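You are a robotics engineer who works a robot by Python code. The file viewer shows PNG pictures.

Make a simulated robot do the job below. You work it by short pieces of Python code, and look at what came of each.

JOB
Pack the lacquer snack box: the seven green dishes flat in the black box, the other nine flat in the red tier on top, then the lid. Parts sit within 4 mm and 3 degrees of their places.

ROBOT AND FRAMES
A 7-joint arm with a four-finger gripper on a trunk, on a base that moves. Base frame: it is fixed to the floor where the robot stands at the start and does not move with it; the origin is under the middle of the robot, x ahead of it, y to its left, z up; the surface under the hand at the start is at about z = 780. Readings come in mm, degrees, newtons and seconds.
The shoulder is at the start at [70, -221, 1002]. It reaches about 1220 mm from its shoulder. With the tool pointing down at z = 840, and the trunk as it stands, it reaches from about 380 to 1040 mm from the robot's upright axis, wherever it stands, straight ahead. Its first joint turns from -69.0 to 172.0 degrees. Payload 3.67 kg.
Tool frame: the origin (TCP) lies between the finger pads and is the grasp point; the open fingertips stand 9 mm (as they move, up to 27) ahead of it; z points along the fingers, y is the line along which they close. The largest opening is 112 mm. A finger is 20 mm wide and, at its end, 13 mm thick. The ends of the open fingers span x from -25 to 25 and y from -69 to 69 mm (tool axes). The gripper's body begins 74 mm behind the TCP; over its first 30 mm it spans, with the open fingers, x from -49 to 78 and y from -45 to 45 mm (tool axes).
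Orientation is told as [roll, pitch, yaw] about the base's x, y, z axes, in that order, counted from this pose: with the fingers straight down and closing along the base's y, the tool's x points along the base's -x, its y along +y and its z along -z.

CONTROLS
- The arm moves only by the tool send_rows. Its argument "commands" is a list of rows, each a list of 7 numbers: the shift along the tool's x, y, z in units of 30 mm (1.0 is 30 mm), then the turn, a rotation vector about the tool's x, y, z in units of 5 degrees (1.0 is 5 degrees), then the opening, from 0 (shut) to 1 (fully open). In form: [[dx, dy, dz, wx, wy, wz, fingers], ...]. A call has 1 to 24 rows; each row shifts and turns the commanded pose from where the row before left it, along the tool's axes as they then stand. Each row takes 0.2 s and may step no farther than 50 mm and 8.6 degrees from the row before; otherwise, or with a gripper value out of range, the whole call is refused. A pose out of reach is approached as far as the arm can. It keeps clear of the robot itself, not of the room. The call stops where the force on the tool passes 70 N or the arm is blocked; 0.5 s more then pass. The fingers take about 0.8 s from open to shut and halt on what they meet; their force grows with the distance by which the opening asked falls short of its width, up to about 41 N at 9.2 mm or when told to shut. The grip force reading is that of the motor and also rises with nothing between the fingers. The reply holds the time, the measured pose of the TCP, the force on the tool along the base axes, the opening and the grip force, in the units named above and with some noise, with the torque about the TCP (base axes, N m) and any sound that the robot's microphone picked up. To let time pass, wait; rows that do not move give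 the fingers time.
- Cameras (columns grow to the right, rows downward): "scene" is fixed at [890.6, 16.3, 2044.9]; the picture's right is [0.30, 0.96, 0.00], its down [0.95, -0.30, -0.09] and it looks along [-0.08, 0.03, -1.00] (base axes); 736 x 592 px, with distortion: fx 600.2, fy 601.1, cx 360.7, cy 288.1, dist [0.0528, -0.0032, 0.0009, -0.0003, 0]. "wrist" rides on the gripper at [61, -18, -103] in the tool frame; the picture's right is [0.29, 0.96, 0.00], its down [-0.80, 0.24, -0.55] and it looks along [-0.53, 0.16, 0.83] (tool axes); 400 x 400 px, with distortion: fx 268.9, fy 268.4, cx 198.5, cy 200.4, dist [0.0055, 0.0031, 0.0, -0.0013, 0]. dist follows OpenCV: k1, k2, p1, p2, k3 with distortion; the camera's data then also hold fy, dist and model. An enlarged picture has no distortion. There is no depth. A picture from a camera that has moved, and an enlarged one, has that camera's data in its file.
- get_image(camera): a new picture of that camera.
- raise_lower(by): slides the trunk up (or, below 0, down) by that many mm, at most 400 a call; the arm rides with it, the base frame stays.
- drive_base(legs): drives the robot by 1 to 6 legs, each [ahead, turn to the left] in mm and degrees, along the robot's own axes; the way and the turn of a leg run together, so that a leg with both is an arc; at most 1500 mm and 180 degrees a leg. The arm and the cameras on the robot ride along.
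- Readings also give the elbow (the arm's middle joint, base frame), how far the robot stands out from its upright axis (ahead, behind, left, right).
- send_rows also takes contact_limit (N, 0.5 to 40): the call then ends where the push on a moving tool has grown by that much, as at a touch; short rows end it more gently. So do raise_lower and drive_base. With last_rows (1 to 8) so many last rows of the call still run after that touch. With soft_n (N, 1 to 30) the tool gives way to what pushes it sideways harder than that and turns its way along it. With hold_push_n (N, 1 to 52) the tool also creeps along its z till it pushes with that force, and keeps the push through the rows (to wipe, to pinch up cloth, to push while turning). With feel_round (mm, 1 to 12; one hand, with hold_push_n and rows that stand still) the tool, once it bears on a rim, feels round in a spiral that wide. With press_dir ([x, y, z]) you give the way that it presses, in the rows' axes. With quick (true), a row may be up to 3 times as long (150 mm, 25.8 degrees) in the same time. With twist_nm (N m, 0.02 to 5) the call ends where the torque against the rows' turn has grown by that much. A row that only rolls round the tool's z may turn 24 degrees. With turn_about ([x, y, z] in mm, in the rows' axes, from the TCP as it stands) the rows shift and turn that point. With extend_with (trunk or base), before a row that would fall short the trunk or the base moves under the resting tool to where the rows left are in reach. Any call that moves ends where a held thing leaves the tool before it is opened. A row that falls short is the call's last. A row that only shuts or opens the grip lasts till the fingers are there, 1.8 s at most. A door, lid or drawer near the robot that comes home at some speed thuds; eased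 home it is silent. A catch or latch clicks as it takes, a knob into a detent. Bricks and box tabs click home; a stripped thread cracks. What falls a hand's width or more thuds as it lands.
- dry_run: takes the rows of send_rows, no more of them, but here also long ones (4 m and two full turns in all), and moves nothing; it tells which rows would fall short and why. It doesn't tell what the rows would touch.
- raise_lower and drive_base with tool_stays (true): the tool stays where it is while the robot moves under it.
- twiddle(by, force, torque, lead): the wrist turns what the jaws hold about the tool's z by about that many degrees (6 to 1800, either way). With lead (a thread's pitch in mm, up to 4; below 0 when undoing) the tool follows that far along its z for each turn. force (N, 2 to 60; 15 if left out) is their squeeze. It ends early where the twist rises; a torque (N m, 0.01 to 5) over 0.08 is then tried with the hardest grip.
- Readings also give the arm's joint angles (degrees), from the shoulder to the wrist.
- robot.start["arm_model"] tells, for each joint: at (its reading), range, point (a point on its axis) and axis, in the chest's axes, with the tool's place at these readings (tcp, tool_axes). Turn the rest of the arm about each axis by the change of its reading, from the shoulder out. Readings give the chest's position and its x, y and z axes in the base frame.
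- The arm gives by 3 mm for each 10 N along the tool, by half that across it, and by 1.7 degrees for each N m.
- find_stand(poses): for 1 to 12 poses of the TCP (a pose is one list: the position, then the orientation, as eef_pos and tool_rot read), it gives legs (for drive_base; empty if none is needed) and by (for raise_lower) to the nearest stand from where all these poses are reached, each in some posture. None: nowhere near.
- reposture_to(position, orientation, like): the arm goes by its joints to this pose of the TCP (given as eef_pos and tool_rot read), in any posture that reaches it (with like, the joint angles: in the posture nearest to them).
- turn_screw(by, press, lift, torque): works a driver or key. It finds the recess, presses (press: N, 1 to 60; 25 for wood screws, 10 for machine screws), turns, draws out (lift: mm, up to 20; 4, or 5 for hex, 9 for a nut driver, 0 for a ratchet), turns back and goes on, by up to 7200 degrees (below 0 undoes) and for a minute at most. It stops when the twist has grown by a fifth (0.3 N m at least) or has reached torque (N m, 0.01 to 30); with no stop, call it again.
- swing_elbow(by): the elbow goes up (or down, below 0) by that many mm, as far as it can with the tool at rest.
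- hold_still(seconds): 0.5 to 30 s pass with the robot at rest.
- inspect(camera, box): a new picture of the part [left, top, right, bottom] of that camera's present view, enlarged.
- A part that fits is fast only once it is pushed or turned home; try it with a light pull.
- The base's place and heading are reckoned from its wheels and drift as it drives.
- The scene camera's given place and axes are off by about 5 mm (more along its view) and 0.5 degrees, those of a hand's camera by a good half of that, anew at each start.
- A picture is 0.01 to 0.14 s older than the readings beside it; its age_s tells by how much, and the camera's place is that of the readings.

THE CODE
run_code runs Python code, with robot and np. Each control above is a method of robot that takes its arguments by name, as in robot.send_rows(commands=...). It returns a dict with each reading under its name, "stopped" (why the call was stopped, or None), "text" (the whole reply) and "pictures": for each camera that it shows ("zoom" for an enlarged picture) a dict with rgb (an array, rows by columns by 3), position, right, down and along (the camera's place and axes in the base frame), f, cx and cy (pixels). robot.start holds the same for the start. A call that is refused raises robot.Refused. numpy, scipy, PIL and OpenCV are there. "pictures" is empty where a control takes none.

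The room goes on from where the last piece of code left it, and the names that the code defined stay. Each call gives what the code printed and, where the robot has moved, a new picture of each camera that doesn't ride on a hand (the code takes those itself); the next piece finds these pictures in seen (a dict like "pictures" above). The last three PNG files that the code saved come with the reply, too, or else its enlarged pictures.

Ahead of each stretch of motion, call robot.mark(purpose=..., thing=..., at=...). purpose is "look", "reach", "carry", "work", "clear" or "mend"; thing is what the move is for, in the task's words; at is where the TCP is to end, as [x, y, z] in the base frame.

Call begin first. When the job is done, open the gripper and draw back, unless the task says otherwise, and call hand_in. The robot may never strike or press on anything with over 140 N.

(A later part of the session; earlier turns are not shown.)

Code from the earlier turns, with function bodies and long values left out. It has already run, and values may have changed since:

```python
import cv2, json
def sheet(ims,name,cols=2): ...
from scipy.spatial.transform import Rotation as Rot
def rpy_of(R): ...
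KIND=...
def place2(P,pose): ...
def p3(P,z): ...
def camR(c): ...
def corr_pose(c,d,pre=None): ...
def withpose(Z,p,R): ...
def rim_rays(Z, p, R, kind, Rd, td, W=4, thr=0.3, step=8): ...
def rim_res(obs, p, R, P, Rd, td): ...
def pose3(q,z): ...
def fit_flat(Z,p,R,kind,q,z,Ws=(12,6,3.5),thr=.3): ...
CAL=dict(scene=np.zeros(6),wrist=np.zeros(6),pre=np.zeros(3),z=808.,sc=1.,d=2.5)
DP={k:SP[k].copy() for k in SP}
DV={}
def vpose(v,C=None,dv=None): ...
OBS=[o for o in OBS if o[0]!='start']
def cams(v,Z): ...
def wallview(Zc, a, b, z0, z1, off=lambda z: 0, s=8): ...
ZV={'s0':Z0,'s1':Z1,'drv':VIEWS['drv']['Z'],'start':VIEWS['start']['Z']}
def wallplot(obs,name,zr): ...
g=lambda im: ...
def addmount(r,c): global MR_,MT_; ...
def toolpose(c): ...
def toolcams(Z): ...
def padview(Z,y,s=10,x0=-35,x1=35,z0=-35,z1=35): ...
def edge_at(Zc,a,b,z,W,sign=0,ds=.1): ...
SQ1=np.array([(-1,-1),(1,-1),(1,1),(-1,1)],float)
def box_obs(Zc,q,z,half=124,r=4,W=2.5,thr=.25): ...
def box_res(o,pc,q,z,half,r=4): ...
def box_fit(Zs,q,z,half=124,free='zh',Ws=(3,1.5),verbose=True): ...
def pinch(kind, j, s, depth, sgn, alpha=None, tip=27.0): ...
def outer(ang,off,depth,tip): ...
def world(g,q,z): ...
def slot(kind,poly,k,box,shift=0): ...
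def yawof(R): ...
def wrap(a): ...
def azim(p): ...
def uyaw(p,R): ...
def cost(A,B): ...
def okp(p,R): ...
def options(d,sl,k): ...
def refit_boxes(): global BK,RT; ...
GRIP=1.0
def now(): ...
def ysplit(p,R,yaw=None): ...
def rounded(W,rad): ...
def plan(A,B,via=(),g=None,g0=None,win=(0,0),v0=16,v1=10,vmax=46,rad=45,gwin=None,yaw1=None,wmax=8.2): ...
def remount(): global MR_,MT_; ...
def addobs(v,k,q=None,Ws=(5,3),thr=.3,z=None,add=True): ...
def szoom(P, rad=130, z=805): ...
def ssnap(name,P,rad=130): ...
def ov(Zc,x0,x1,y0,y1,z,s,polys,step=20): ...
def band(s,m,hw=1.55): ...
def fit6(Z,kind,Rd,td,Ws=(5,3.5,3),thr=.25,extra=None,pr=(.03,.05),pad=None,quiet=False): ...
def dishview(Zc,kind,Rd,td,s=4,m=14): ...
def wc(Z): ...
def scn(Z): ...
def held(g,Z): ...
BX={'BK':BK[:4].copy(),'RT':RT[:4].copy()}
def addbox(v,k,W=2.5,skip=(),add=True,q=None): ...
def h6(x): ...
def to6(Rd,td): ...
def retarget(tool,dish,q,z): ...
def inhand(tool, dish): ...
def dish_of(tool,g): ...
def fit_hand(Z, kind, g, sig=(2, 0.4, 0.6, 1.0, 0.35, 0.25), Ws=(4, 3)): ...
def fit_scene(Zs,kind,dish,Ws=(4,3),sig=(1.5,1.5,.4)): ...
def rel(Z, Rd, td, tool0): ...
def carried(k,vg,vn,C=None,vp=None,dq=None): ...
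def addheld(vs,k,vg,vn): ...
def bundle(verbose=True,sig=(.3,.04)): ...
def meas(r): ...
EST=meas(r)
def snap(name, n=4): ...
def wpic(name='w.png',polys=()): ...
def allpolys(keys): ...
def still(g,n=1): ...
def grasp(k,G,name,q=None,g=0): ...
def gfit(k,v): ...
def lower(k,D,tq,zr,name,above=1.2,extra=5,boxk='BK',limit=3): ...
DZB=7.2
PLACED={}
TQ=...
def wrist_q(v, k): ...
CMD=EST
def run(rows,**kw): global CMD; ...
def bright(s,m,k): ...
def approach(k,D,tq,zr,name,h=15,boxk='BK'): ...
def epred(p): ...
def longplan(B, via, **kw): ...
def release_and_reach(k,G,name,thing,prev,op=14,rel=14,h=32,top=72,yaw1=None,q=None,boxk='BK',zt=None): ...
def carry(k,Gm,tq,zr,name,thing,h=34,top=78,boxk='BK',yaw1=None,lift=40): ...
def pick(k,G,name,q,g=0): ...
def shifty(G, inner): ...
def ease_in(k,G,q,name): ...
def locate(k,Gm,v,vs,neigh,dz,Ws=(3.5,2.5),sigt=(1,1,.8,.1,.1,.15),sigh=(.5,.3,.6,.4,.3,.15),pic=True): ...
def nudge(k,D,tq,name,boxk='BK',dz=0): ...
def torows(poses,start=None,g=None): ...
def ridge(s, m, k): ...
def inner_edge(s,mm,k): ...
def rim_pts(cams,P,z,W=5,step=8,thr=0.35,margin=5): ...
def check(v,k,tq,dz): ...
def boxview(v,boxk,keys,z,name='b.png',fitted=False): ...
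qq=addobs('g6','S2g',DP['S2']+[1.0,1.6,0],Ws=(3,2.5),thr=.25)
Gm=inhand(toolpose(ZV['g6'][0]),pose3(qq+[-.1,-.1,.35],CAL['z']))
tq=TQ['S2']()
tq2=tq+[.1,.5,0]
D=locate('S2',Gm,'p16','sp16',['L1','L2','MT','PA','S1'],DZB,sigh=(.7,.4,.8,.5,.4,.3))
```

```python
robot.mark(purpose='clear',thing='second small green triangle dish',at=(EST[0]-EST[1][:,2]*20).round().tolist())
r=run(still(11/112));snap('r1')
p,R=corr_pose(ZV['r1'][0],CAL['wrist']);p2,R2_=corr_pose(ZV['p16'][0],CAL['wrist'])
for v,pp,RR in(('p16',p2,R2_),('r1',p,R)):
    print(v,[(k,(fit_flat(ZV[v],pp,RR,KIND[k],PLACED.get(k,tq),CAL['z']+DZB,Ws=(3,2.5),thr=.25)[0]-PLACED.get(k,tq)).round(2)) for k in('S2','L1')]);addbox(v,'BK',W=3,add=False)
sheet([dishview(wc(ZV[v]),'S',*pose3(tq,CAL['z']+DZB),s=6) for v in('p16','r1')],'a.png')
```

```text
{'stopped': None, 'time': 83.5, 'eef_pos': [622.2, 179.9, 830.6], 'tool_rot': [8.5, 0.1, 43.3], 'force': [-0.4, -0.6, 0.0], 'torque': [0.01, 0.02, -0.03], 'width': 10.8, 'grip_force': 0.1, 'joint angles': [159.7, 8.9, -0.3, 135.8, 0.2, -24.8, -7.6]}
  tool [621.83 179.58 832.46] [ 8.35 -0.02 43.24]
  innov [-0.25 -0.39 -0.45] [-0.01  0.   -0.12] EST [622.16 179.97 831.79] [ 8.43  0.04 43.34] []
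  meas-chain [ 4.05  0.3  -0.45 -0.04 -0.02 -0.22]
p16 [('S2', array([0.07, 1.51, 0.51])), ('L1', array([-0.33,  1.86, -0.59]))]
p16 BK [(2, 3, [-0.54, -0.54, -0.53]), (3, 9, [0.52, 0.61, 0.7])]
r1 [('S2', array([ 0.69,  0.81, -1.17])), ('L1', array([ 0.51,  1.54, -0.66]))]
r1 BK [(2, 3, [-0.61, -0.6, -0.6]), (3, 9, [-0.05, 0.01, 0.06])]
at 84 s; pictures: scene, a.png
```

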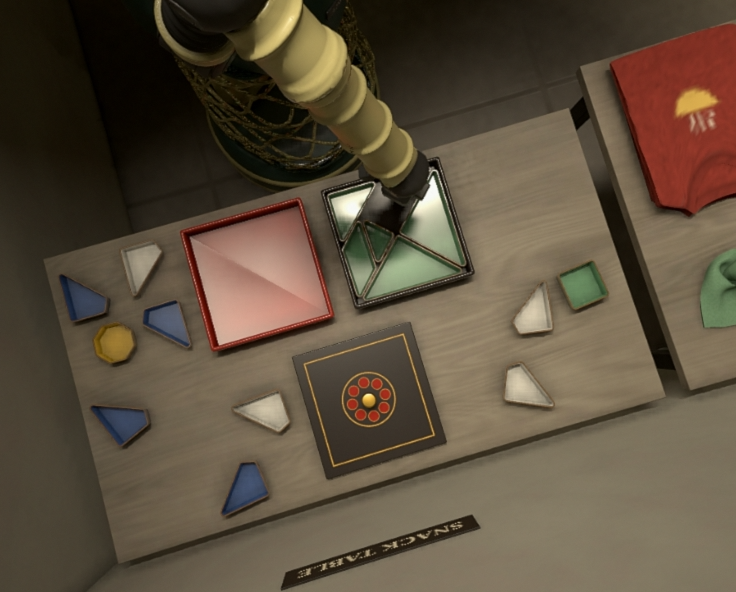

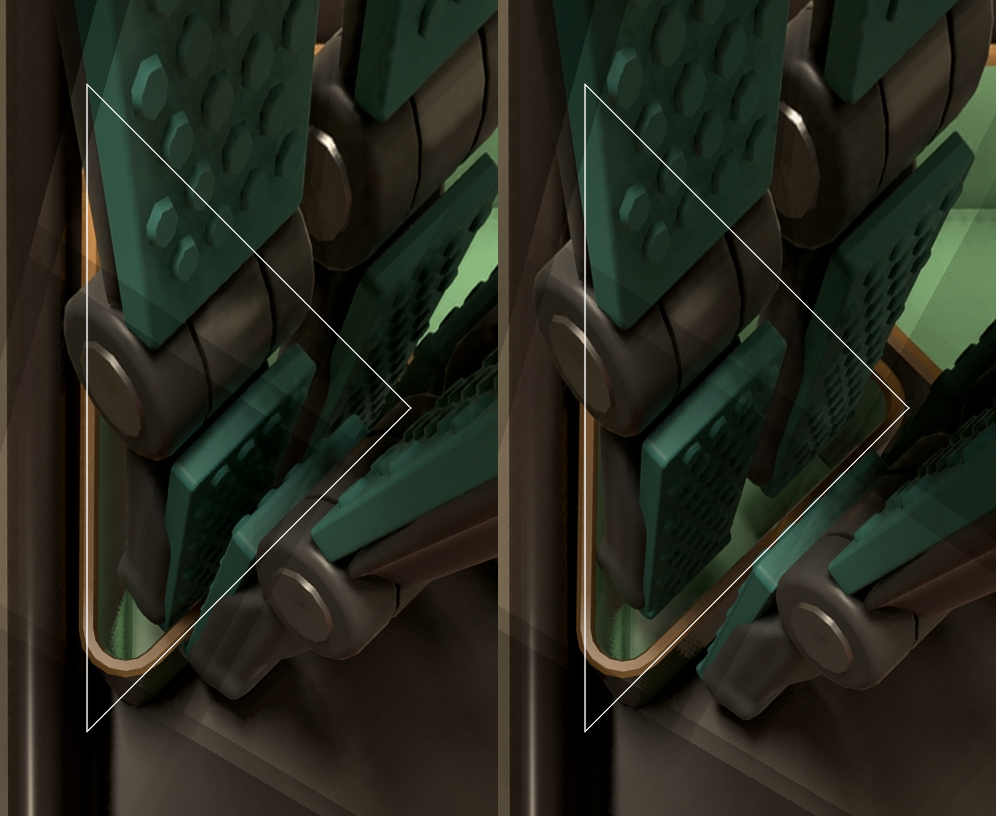

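```python
PLACED['S2']=tq+[.6,-.1,0]
Gn=shifty(pinch('S',2,30,6,1),1.3)
qn=PLACED['S1'].copy();qn[2]=TQ['S1']()[2]+.3
A=world(Gn,qn,CAL['z']+DZB);pre=(A[0]-A[1][:,2]*16,A[1])
robot.mark(purpose='mend',thing='small green triangle dish',at=A[0].round().tolist())
out=-EST[1][:,1]*1.0
p1=EST[0]-EST[1][:,2]*6+out;p2=EST[0]-EST[1][:,2]*13+out
rows=torows([(p1,EST[1]),(p2,EST[1])],start=EST)
rows+=plan((p2,EST[1]),pre,via=[p2-EST[1][:,2]*18,pre[0]-A[1][:,2]*16],win=(8,12),v0=12,v1=6,rad=20)+still(GRIP)
r=run(rows)
snap('n1');ssnap('sn1',BX['BK'],175)
p,R=corr_pose(ZV['n1'][0],CAL['wrist'])
for k in('S1','PA','L2','L1'):
    q_,o,e=fit_flat(ZV['n1'],p,R,KIND[k],PLACED[k],CAL['z']+DZB,Ws=(3,2.5),thr=.25);print(k,(q_-PLACED[k]).round(2),np.bincount(o[:,0].astype(int)),round(e,2))
    if k=='S1':qs=q_
print((EST[0]-pre[0]).round(2))
boxview('sn1','BK',['L1','L2','MT','PA','S1','S2','SQ'],CAL['z']+DZB)
```

```text
{'stopped': None, 'time': 85.7, 'eef_pos': [680.4, 117.7, 847.7], 'tool_rot': [-8.4, 0.2, 43.6], 'force': [0.3, 0.2, 0.7], 'torque': [0.0, -0.01, 0.01], 'width': 10.8, 'grip_force': 0.1, 'joint angles': [160.5, -2.9, -9.1, 135.2, -6.1, -24.4, -6.6]}
  tool [681.64 117.1  848.49] [-8.48  0.12 43.49]
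  innov [ 1.83 -0.37 -0.89] [ 0.08  0.3  -0.15] EST [680.25 117.55 848.47] [-8.55  0.09 43.61] []
  meas-chain [ 5.86  0.03 -1.02  0.05  0.28 -0.3 ]
S1 [1.53 0.56 0.27] [9 3 1] 0.03
PA [1.61 0.31 0.4 ] [ 5  4 11  7] 0.11
L2 [ 1.54  0.88 -0.04] [ 6 10 11] 0.14
L1 [ 0.08  1.1  -0.05] [ 3  6 10] 0.07
[ 1.06 -0.21 -0.52]
at 86 s; pictures: scene, b.png
```

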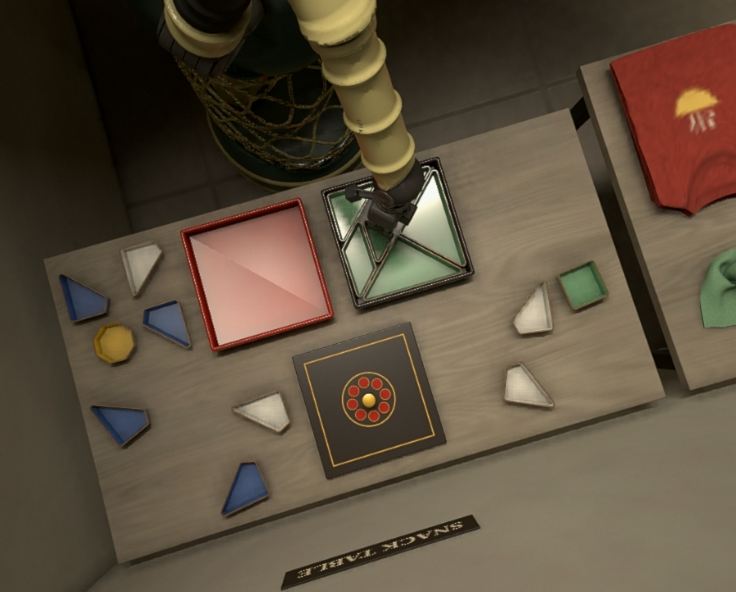

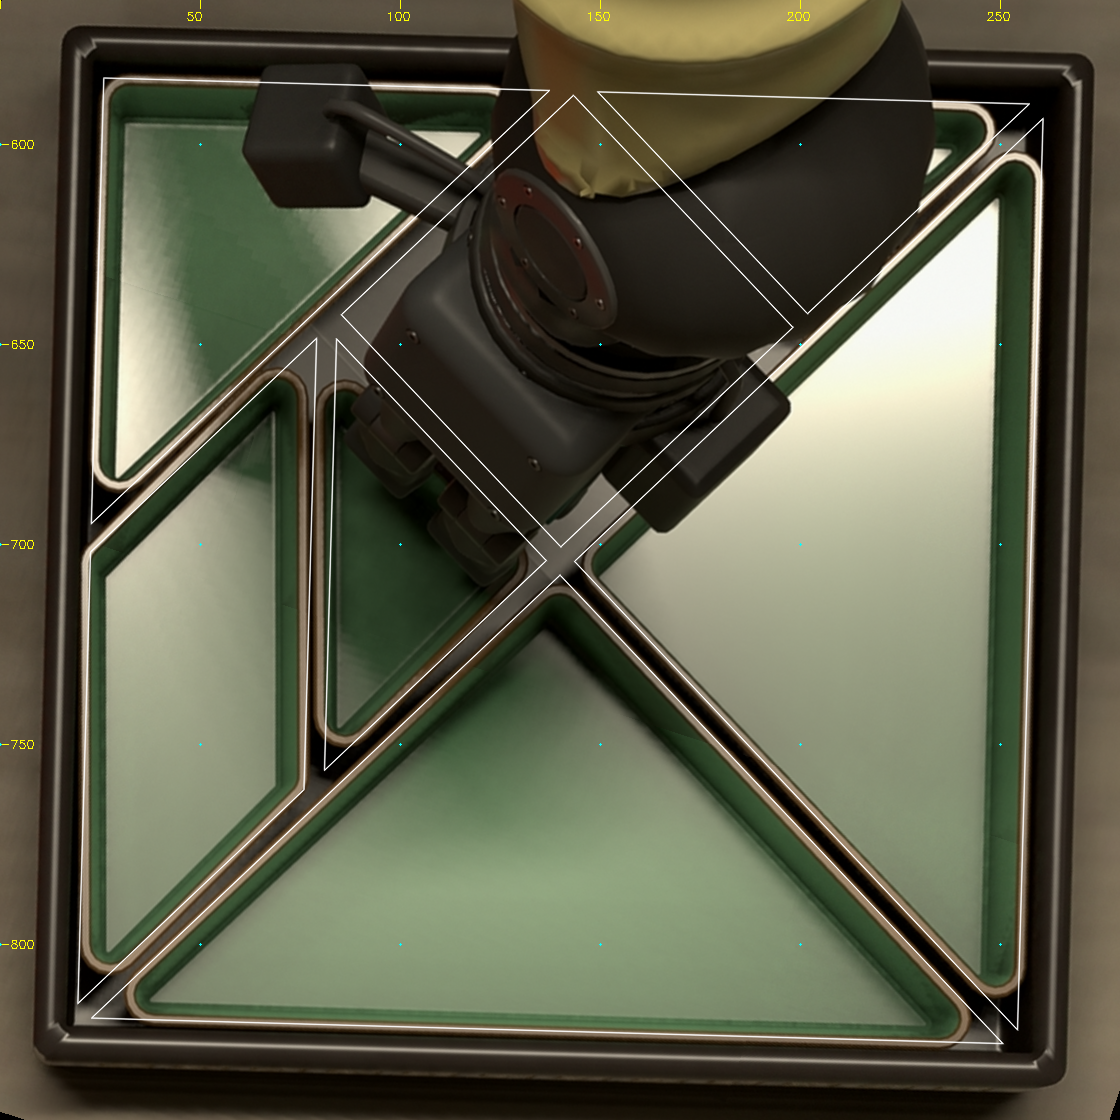

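```python
qn=PLACED['S1']+[1.53,.56,0];qn[2]=TQ['S1']()[2]+.3
A=world(Gn,qn,CAL['z']+DZB);n=np.r_[A[1][:2,1]/np.linalg.norm(A[1][:2,1]),0]
rows=plan(EST,A,via=[A[0]-A[1][:,2]*10],win=(0,8),v0=6,v1=4,vmax=7,rad=3)
rows+=[[*(A[1].T@n*1.6/30),0,0,0,GRIP]]*3
r=run(rows,contact_limit=4)
ssnap('sn2',BX['BK'],175);PLACED['S1']=PLACED['S1']+[-1.5,1.6,-1];check('sn2','S1',TQ['S1'](),DZB)
boxview('sn2','BK',['L1','L2','MT','PA','S1','S2','SQ'],CAL['z']+DZB)
```

```text
{'stopped': None, 'time': 87.2, 'eef_pos': [679.5, 120.1, 833.0], 'tool_rot': [-8.9, -0.1, 43.6], 'force': [-0.2, -0.4, 0.0], 'torque': [0.0, 0.0, -0.01], 'width': 10.8, 'grip_force': 0.1, 'joint angles': [158.7, -3.5, -8.9, 135.5, -5.9, -22.2, -6.0]}
  tool [679.33 119.53 833.24] [-8.9  -0.13 43.45]
  innov [ 0.34 -0.23 -0.05] [-0.06 -0.22 -0.17] EST [679.24 119.94 833.15] [-8.79 -0.05 43.61] []
  meas-chain [ 5.4  -0.04 -0.7  -0.05 -0.07 -0.4 ]
    S1 off its place by [ 0.53 -0.8   1.94] [9 5] 0.09
at 87 s; pictures: scene, b.png
```

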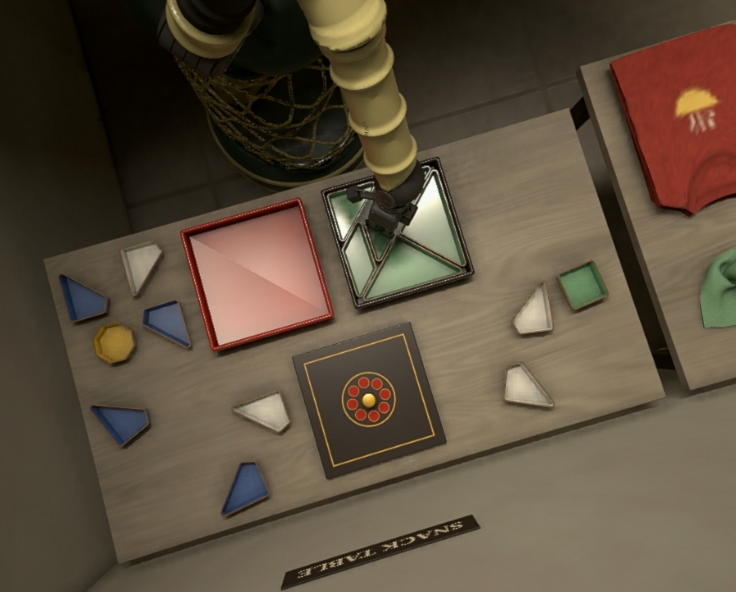

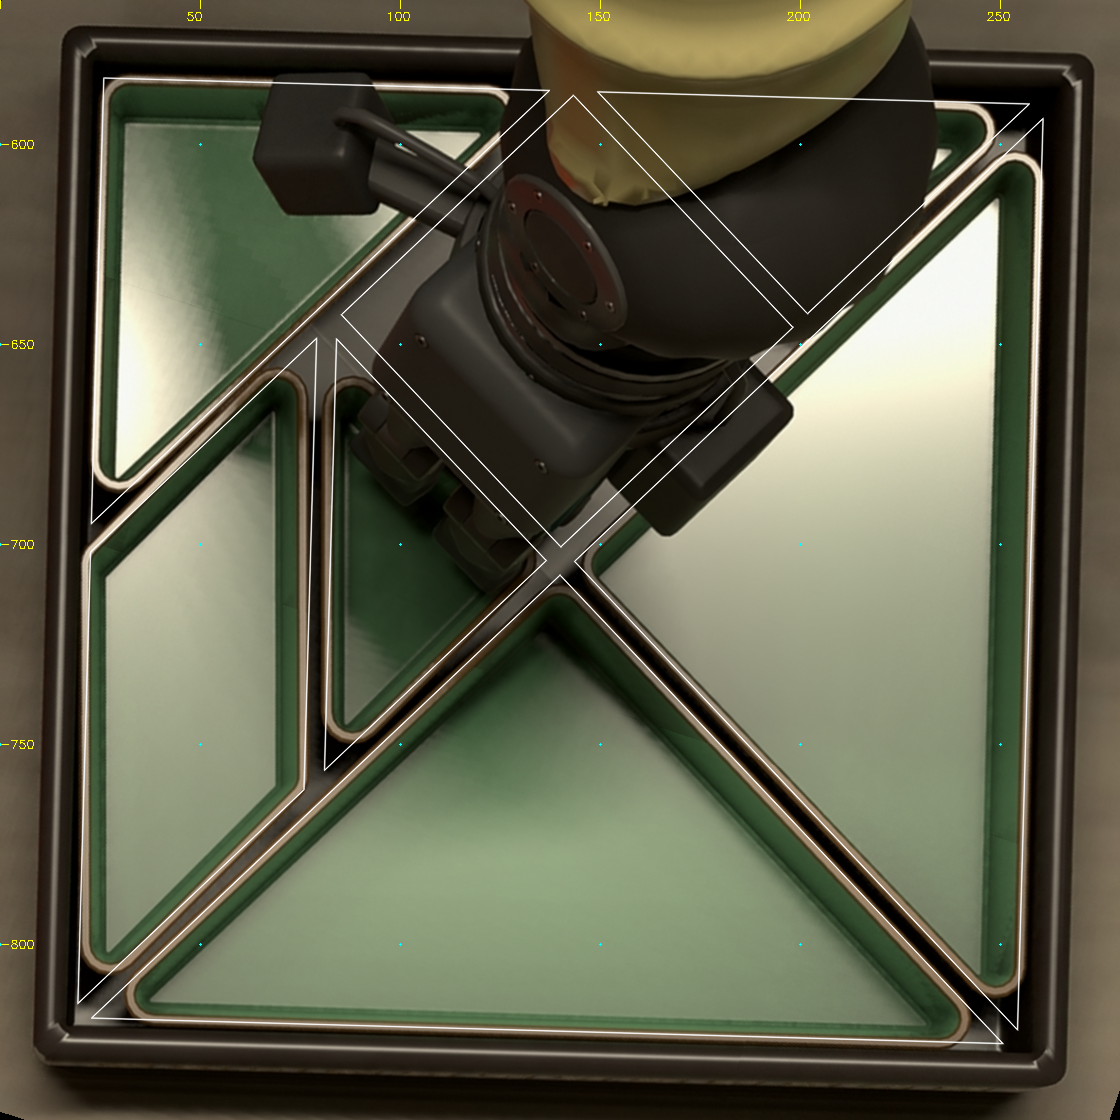

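```python
G=outer(270,-6,4.5,17)
A=world(G,DP['SQ'],CAL['z']);pre=(A[0]+[0,0,24],A[1]);print(A[0],rpy_of(A[1]),rpy_of(world(G,TQ['SQ'](),812)[1]))
robot.mark(purpose='clear',thing='small green triangle dish',at=(EST[0]-EST[1][:,2]*55).round().tolist())
inn=-CMD[1][:,1]*1.8
p1=CMD[0]-CMD[1][:,2]*4+inn;p2=CMD[0]-CMD[1][:,2]*12+inn
rows=torows([(p1,CMD[1]),(p2,CMD[1])])
e=epred(pre[0]);prec=(pre[0]-e[:3],Rot.from_rotvec(-e[3:]).as_matrix()@pre[1])
rows+=plan((p2,CMD[1]),prec,via=[p2-CMD[1][:,2]*45,np.r_[prec[0][:2],888]],g=92/112,win=(25,35),gwin=40,v0=12,v1=8)+still(92/112,2)
robot.mark(purpose='reach',thing='green square dish',at=A[0].round().tolist())
r=run(rows)
snap('a10');ssnap('sa10',BX['BK'],175);q=wrist_q('a10','SQ')
for k in('L1','L2','MT','PA','S1','S2'):check('sa10',k,TQ[k](),DZB)
boxview('sa10','BK',['L1','L2','MT','PA','S1','S2','SQ'],CAL['z']+DZB)
w_=r['width']/2
sheet([padview(ZV['a10'],-w_,10,z0=-20,z1=40),padview(ZV['a10'],w_,10,z0=-20,z1=40)],'a.png');wpic('w.png',allpolys(['SQ','W3']))
```

```text
[930.90683623 471.44635864 817.91017487] [0.         0.         4.80593094] [ 0.          0.         43.39300949]
{'stopped': None, 'time': 91.0, 'eef_pos': [930.6, 473.2, 841.7], 'tool_rot': [0.3, 0.0, 4.9], 'force': [-0.2, 0.5, -0.2], 'torque': [-0.01, -0.02, -0.03], 'width': 92.1, 'grip_force': 0.2, 'joint angles': [126.7, -7.9, -8.5, 69.2, 13.9, -58.5, 28.2]}
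  tool [930.96 472.65 842.17] [ 0.33 -0.07  4.77]
  innov [-2.3   1.93  1.09] [0.21 0.02 0.06] EST [931.07 472.68 841.8 ] [ 0.28 -0.03  4.83] []
  meas-chain [ 4.84  0.64  0.12  0.19  0.07 -0.25]
  wrist sees SQ [0.92 0.8  0.07] [0 6 8 7] 0.04
    L1 off its place by [0.75 0.07 0.33] [24 17 17] 0.16
    L2 off its place by [ 0.54  0.12 -0.14] [24 17 17] 0.13
    MT off its place by [-0.5   0.31 -0.03] [16 11 11] 0.14
    PA off its place by [-0.27 -0.56  1.51] [11  7 11  7] 0.22
    S1 off its place by [ 0.21 -0.7   1.5 ] [9 6 6] 0.1
    S2 off its place by [ 0.19 -0.54 -1.01] [9 6 6] 0.09
at 91 s; pictures: scene, b.png, a.png, w.png
```

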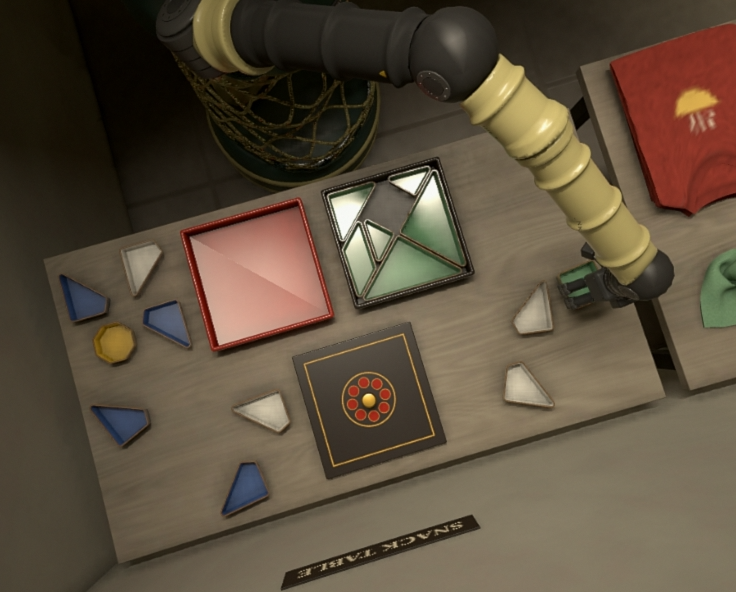

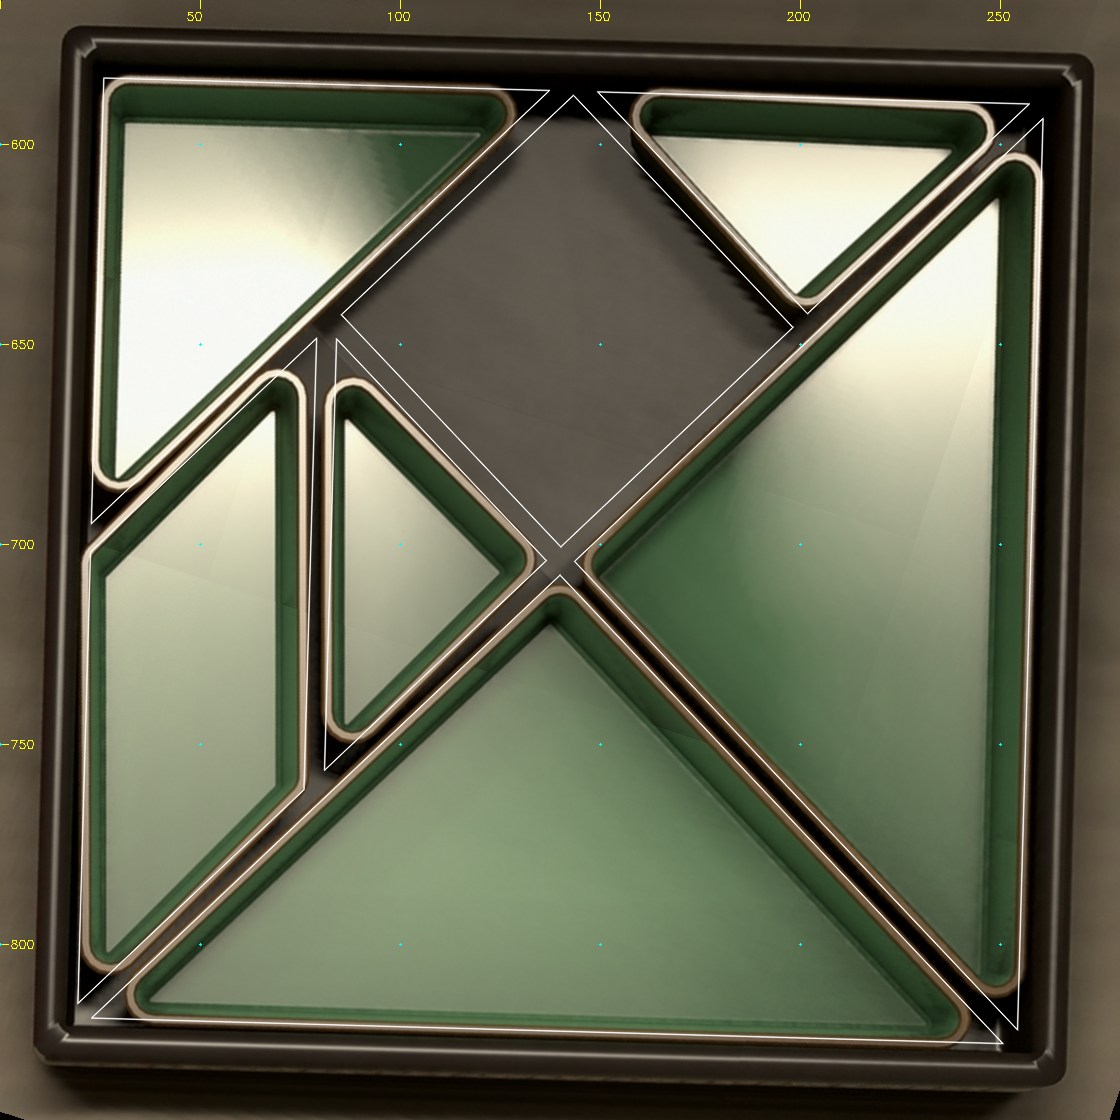

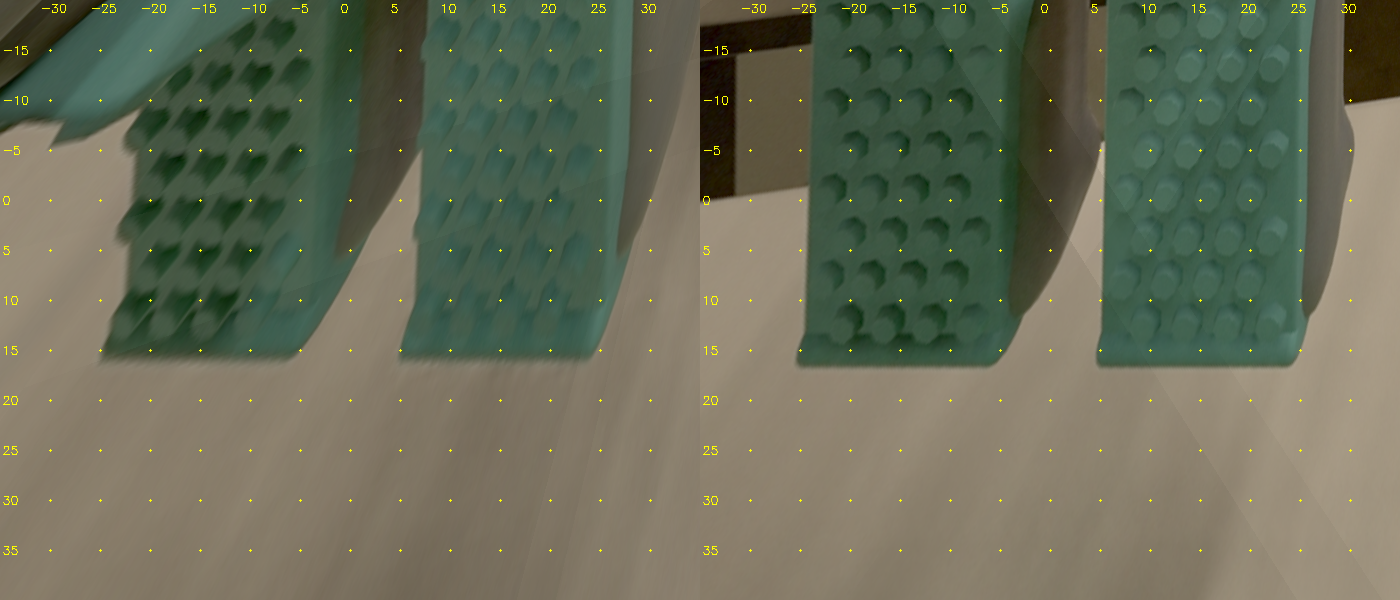

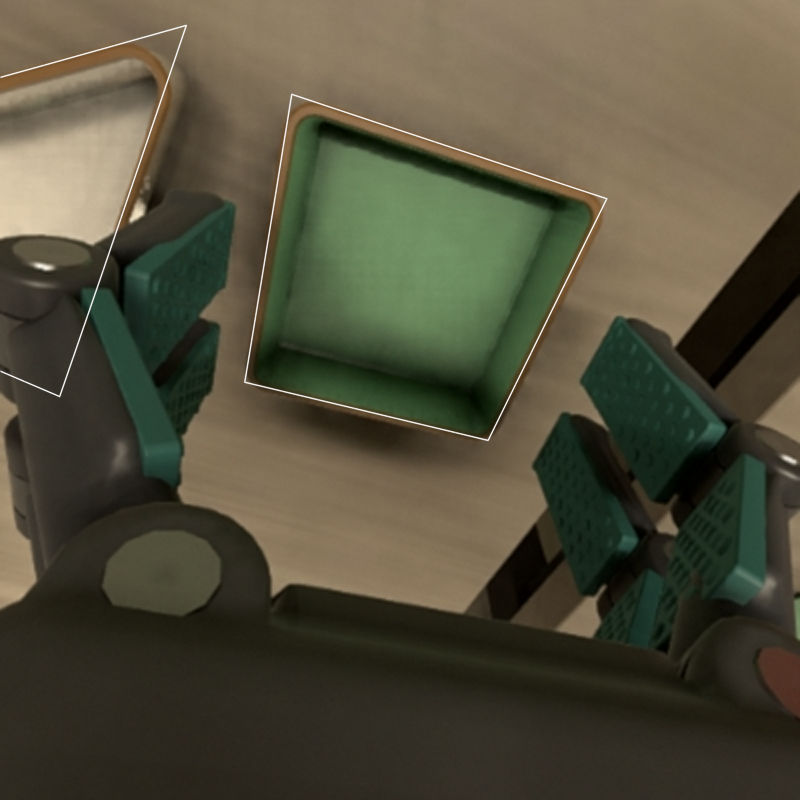

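```python
addobs('a10','SQ');addobs('a10','W3')
G=outer(270,-6,4.5,19.2)
A=world(G,q,CAL['z'])
r=run(plan(EST,A,via=[A[0]+[0,0,10]],win=(0,8),v0=10,v1=4,rad=5)+still(GRIP)+still(0,2))
snap('g7');Gm=gfit('SQ','g7');ssnap('sg7',DP['SQ'],90);addobs('sg7','SQg',thr=.2)
D=dish_of(EST,Gm);D6=fit6(ZV['g7'],'Q',*D,Ws=(3,2.5),extra=None)
w_=r['width']/2
sheet([dishview(wc(ZV['g7']),'Q',*D,s=6),padview(ZV['g7'],w_,10,z0=-20,z1=40)],'a.png')
```

```text
a10 SQ [925.84 471.74  94.87] d [0.92 0.8  0.07] n [0 6 8 7] e 0.04
a10 W3 [948.67 360.12  79.1 ] d [0.86 0.78 0.01] n [3 0 0 4] e 0.03
{'stopped': None, 'time': 92.9, 'eef_pos': [932.0, 472.2, 821.0], 'tool_rot': [-0.4, -0.1, 4.8], 'force': [0.6, -0.1, -0.3], 'torque': [0.01, 0.03, 0.0], 'width': 82.4, 'grip_force': 40.8, 'joint angles': [125.3, -8.1, -8.8, 69.2, 13.7, -57.4, 28.4]}
  tool [932.52 471.16 820.39] [-0.35 -0.1   4.8 ]
  innov [ 0.44 -0.57  0.59] [-0.37 -0.13 -0.08] EST [932.06 471.94 820.43] [-0.2  -0.05  4.83] []
  meas-chain [ 5.54 -0.12  0.57 -0.21 -0.07 -0.34]
g7 SQg [925.93 471.01  94.76] d [0. 0. 0.] n [0 6 8 3] e 0.05
   moved by [ 1.    0.07 -0.05]
   grip vs plan [-0.19  0.41 -0.32] [ 0.2  -0.05 -0.07]
sg7 SQg [925.46 470.19  94.95] d [-0.47 -0.82  0.19] n [1 2 8 1] e 0.06
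  fit6 [925.97 471.06 804.45] yaw 94.97 tilt [ 0.87 -0.87] [[0, 7, 11, 4]] res 0.01 pad [] sd [0.06 0.16 0.41 1.05 0.43 0.13]
at 93 s; pictures: scene, a.png
```

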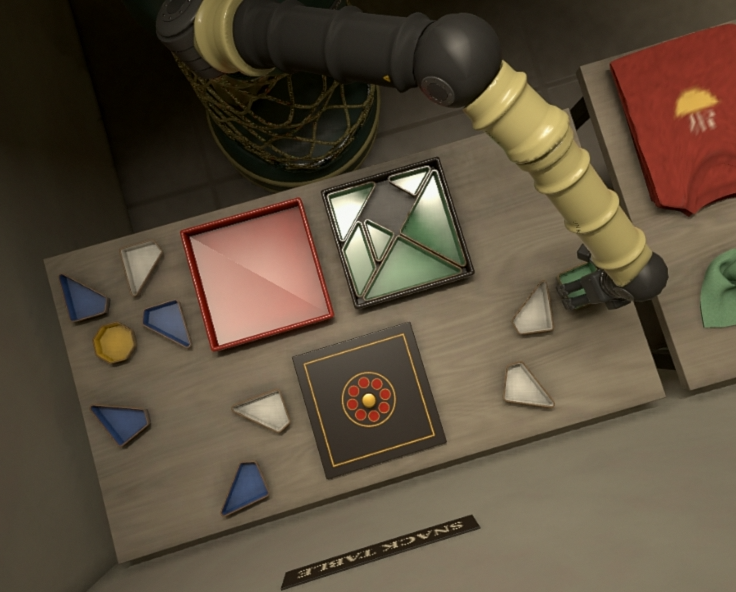

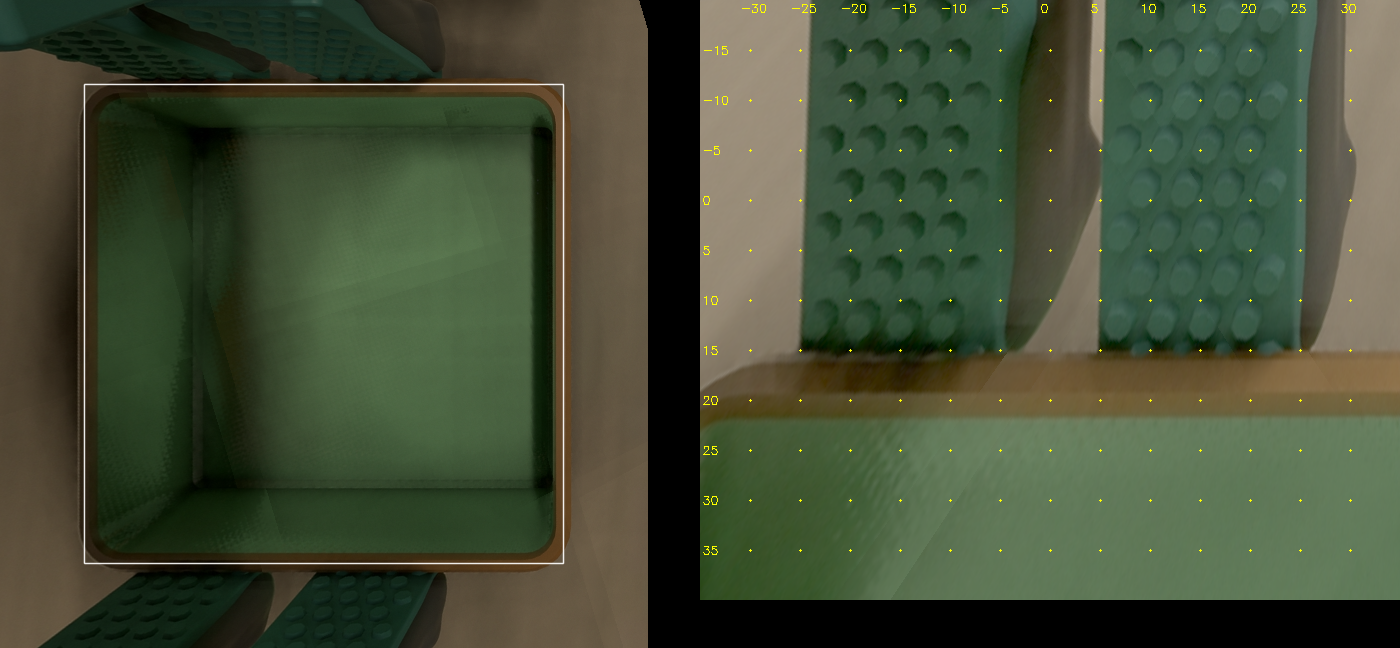

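```python
tq=TQ['SQ']()+[.55,-.25,.1]
D=carry('SQ',Gm,tq,CAL['z']+DZB,'p17','green square dish',h=30,top=66)
D=locate('SQ',Gm,'p17','sp17',['L1','L2','MT','PA','S1','S2'],DZB,sigh=(.5,.4,.8,.5,.5,.2));print(tq)
```

```text
{'stopped': None, 'time': 96.5, 'eef_pos': [649.1, 146.1, 858.7], 'tool_rot': [-0.4, 0.0, 43.4], 'force': [-0.5, 0.0, -0.3], 'torque': [-0.03, -0.07, -0.01], 'width': 82.4, 'grip_force': 41.0, 'joint angles': [163.2, 2.2, -5.1, 135.6, -2.2, -27.4, -7.8]}
  tool [649.89 144.84 858.08] [-0.5  -0.03 43.35]
  innov [ 1.58 -1.84 -0.39] [-0.16 -0.08 -0.13] EST [649.3  145.7  858.44] [-0.42 -0.03 43.4 ] []
  meas-chain [ 5.19 -0.17  0.11 -0.2  -0.09 -0.43]
  in hand [-0.02 -0.01 -0.03  0.01  0.02 -0.03] [(1, 5, -0.01), (2, 11, -0.02), (3, 3, -0.01)]
  scene shift [-0.1  -0.77  0.01] [(0, 5, 0.6), (2, 9, 0.05), (3, 2, -0.01)]
  dish [645.01 140.34 843.42  -0.18  -0.13 133.33] target [644.83 141.55 133.49] 812.61
sp17 BK [(1, 15, [-0.94, -0.77, -0.7]), (2, 15, [-0.01, 0.01, 0.02]), (3, 6, [0.12, 0.14, 0.17])]
  tool corr [-0.42 -0.79 -0.46 -0.    0.02  0.03] hand [-0.09  0.05  0.04 -0.17 -0.07 -0.02]
     held [(1, 5, 0.02), (2, 13, -0.03), (3, 6, 0.38)]     scene [(0, 5, 0.44), (2, 9, 0.15), (3, 3, -0.1)]     L1 [(0, 2, -0.07), (1, 1, 0.05), (2, 6, 0.27)]     L2 [(0, 2, -0.07), (1, 6, 0.08), (2, 1, -0.13)]     MT [(0, 12, -0.06), (1, 2, 0.19)]     PA [(2, 6, 0.12)]     S1 [(0, 9, -0.11), (1, 1, 0.18), (2, 4, -0.13)]     S2 [(0, 5, 0.24)]
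  dish [644.74 140.4  842.92  -0.01  -0.04 133.38]
[644.83374981 141.55128501 133.49300949]
at 96 s; pictures: scene, a.png
```

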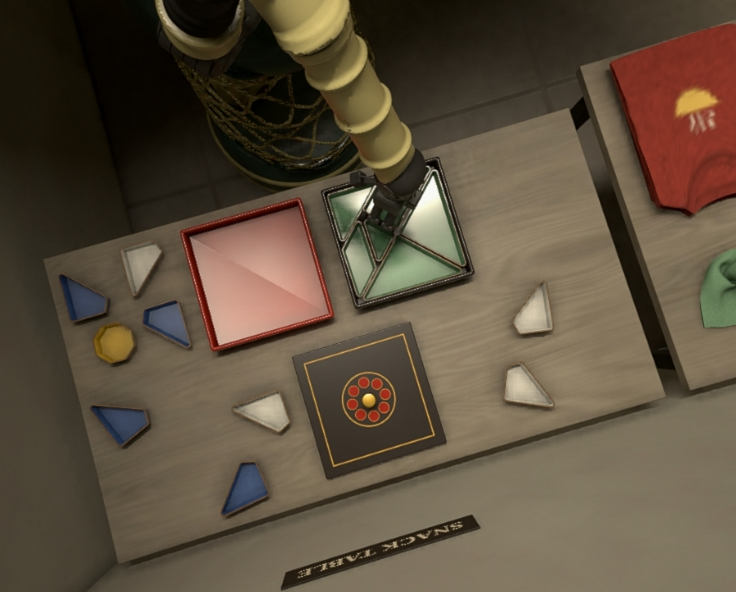

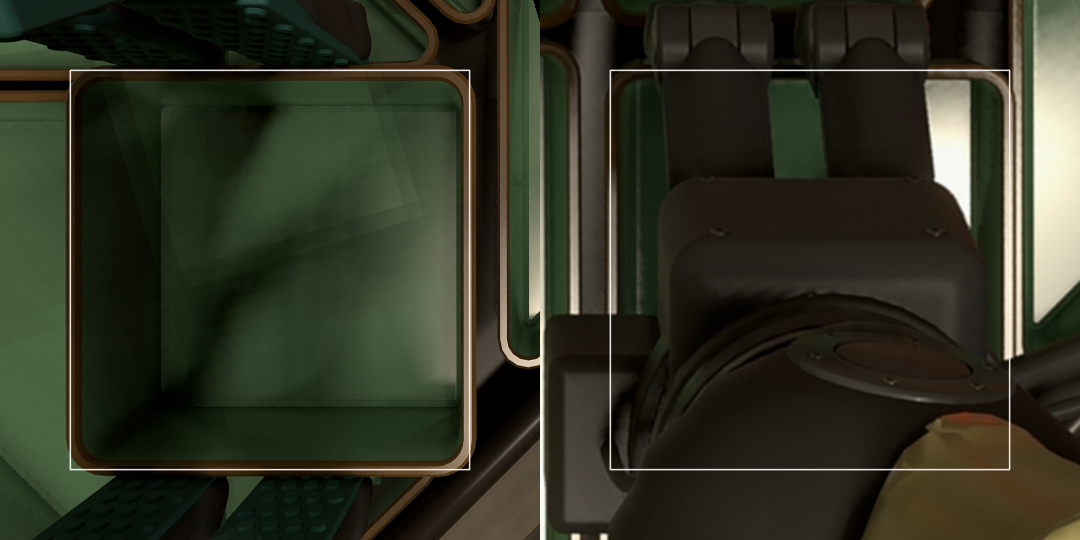

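```python
D=lower('SQ',D,tq,CAL['z']+DZB,'p18',extra=0,above=6.0)
D=locate('SQ',Gm,'p18','sp18',['L1','L2','MT','PA','S1','S2'],DZB,sigh=(.5,.4,.8,.5,.5,.2),Ws=(2.5,2.2));print(tq,CAL['z']+DZB)
```

```text
{'stopped': "stopped in row 4: the force on the tool changed by as much as was asked; the commanded pose now lies on the row's line, as far along as the tool got", 'time': 98.3, 'eef_pos': [647.5, 146.6, 835.4], 'tool_rot': [-0.3, -0.1, 43.5], 'force': [-0.6, -0.4, -0.2], 'torque': [0.08, 0.06, 0.03], 'width': 82.4, 'grip_force': 40.7, 'joint angles': [160.4, 2.4, -4.9, 136.0, -2.2, -24.2, -7.7]}
  tool [648.73 146.73 835.67] [-0.45 -0.02 43.44]
  innov [-1.28 -0.19  1.41] [ 0.04 -0.04 -0.04] EST [648.69 146.75 835.54] [-0.38 -0.03 43.49] []
  meas-chain [ 3.76 -0.21  0.   -0.13 -0.11 -0.45]
  rows 4 of them slow 0
  scene shift [0.27 0.49 0.06] [(0, 5, 0.61), (2, 10, 0.04), (3, 3, -0.0)]
  dish [644.41 141.94 820.02   0.02  -0.02 133.54] target [644.83 141.55 133.49] 812.61
sp18 BK [(1, 15, [-0.94, -0.77, -0.69]), (2, 15, [-0.0, 0.01, 0.01]), (3, 7, [0.11, 0.13, 0.15])]
  tool corr [-0.35 -0.39 -0.95 -0.04  0.02 -0.04] hand [-0.16  0.14  0.34 -0.18 -0.21 -0.07]
     held [(0, 2, -0.02), (1, 6, -0.2), (2, 13, -0.1), (3, 6, 0.19)]     scene [(0, 5, 0.51), (2, 10, 0.12), (3, 3, -0.05)]     L1 [(0, 7, -0.14), (1, 5, -0.14), (2, 4, 0.22)]     L2 [(0, 1, -0.31), (1, 4, -0.08), (2, 2, -0.08)]     MT [(0, 11, -0.05), (1, 2, 0.15)]     PA [(2, 4, 0.26)]     S1 [(0, 6, 0.02), (1, 1, 0.01), (2, 1, 0.42)]     S2 [(0, 3, 0.26), (1, 2, -0.57), (2, 2, -0.13)]
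  dish [644.18 141.97 819.21   0.09  -0.11 133.44]
[644.83374981 141.55128501 133.49300949] 812.6101748698622
at 98 s; pictures: scene, a.png
```

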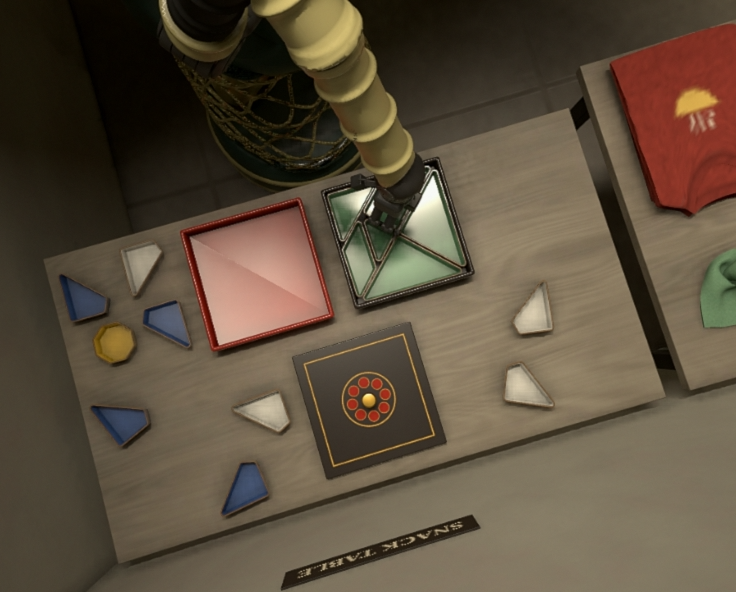

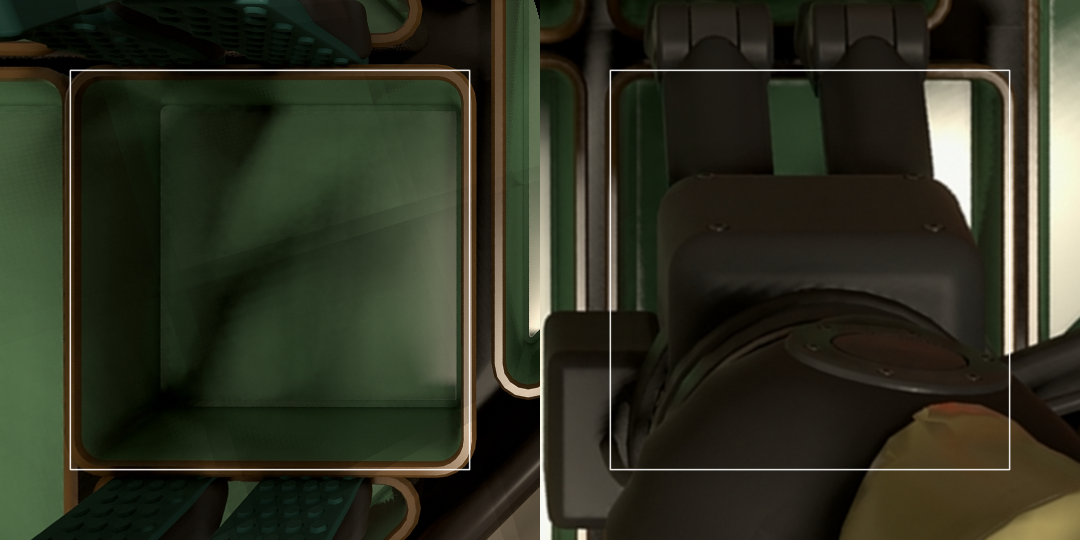

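```python
robot.mark(purpose='clear',thing='green square dish',at=(EST[0]+[0,0,50]).round().tolist())
r=run(still(87/112));snap('r2');print(r['text'].split('\n')[-3:])
D6=fit6(ZV['r2'],'Q',*pose3(tq,CAL['z']+DZB),Ws=(3,2.2),pr=(.1,.2))
sheet([dishview(wc(ZV['r2']),'Q',*D6,s=6,m=25)],'a.png',1)
```

```text
{'stopped': None, 'time': 99.2, 'eef_pos': [647.9, 147.1, 835.3], 'tool_rot': [-0.2, 0.0, 43.8], 'force': [-0.7, 0.4, -0.1], 'torque': [-0.01, 0.0, 0.02], 'width': 87.2, 'grip_force': 0.1, 'joint angles': [160.3, 2.5, -4.8, 135.9, -2.3, -24.3, -7.9]}
  tool [648.87 146.76 834.82] [-0.22  0.01 43.91]
  innov [-0.31  0.18 -0.48] [0.1  0.14 0.37] EST [648.55 146.83 835.32] [-0.3  -0.02 43.65] []
  meas-chain [ 4.03  0.06 -0.48 -0.05  0.05 -0.07]
['stands out: [566.0, 280.0, 300.0, 332.0]', 'chest position: [87.8, 32.0, 1001.9]', 'chest axes: [[0.7757, 0.6311, -0.0002], [-0.6311, 0.7757, 0.0004], [0.0004, -0.0002, 1.0]]']
  fit6 [643.62 142.15 814.01] yaw 133.37 tilt [-0.48  0.23] [[11, 6, 11, 9]] res 0.1 pad [] sd [0.05 0.06 0.13 0.24 0.18 0.1 ]
at 99 s; pictures: scene, a.png
```

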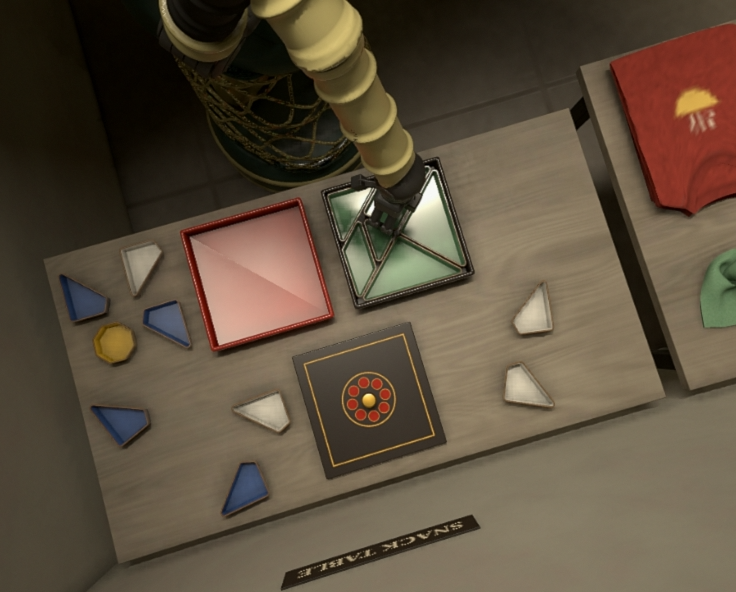

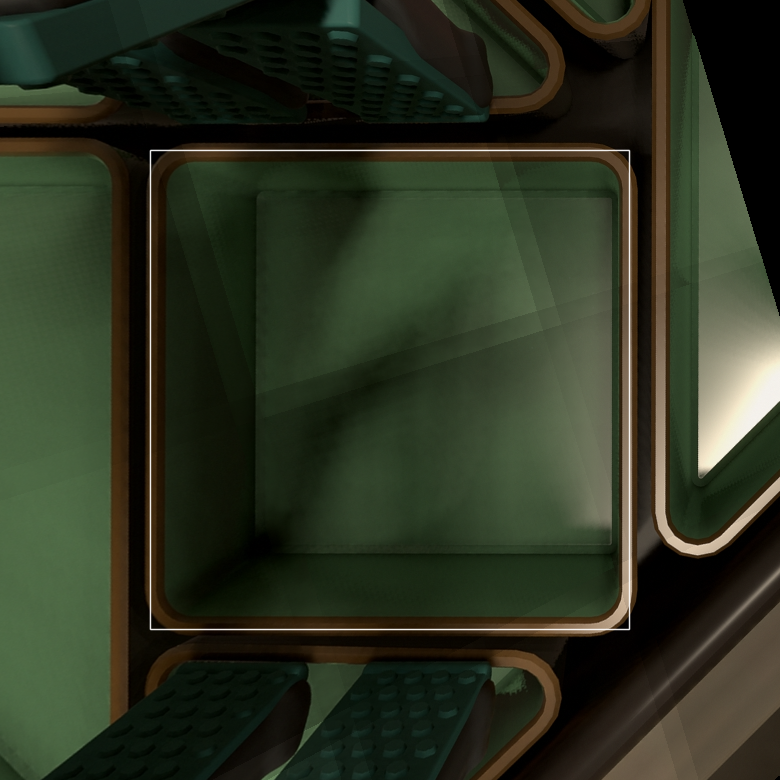

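```python
PLACED['SQ']=tq.copy()
def sideview(Zc,q,j,half,z0,z1,l0=-140,l1=140,s=5):
    P=place2(SQ1*half,q);a,b=P[j],P[(j+1)%4];t=(b-a)/(2*half);m=(a+b)/2
    im=wallview(Zc,m+t*l0,m+t*l1,z0,z1,s=s);im=(255*(im/255.)**.55).astype(np.uint8)
    for z in range(z0,z1,5):
        y=int((z1-z)*s);cv2.putText(im,str(z),(2,y+4),0,.35,(255,255,0),1);im[min(y,im.shape[0]-1),30::25]=(0,255,255)
    return im
ims=[sideview(cams(v,ZV[v]) if v in DV else wc(ZV[v]),BX[k],j,128,770,835) for v,k,j in(('p6','RT',2),('p4','RT',2),('a5','RT',0),('a3','BK',2),('a1','BK',2))]
sheet(ims,'a.png',1)
```

```text
at 99 s; pictures: a.png
```

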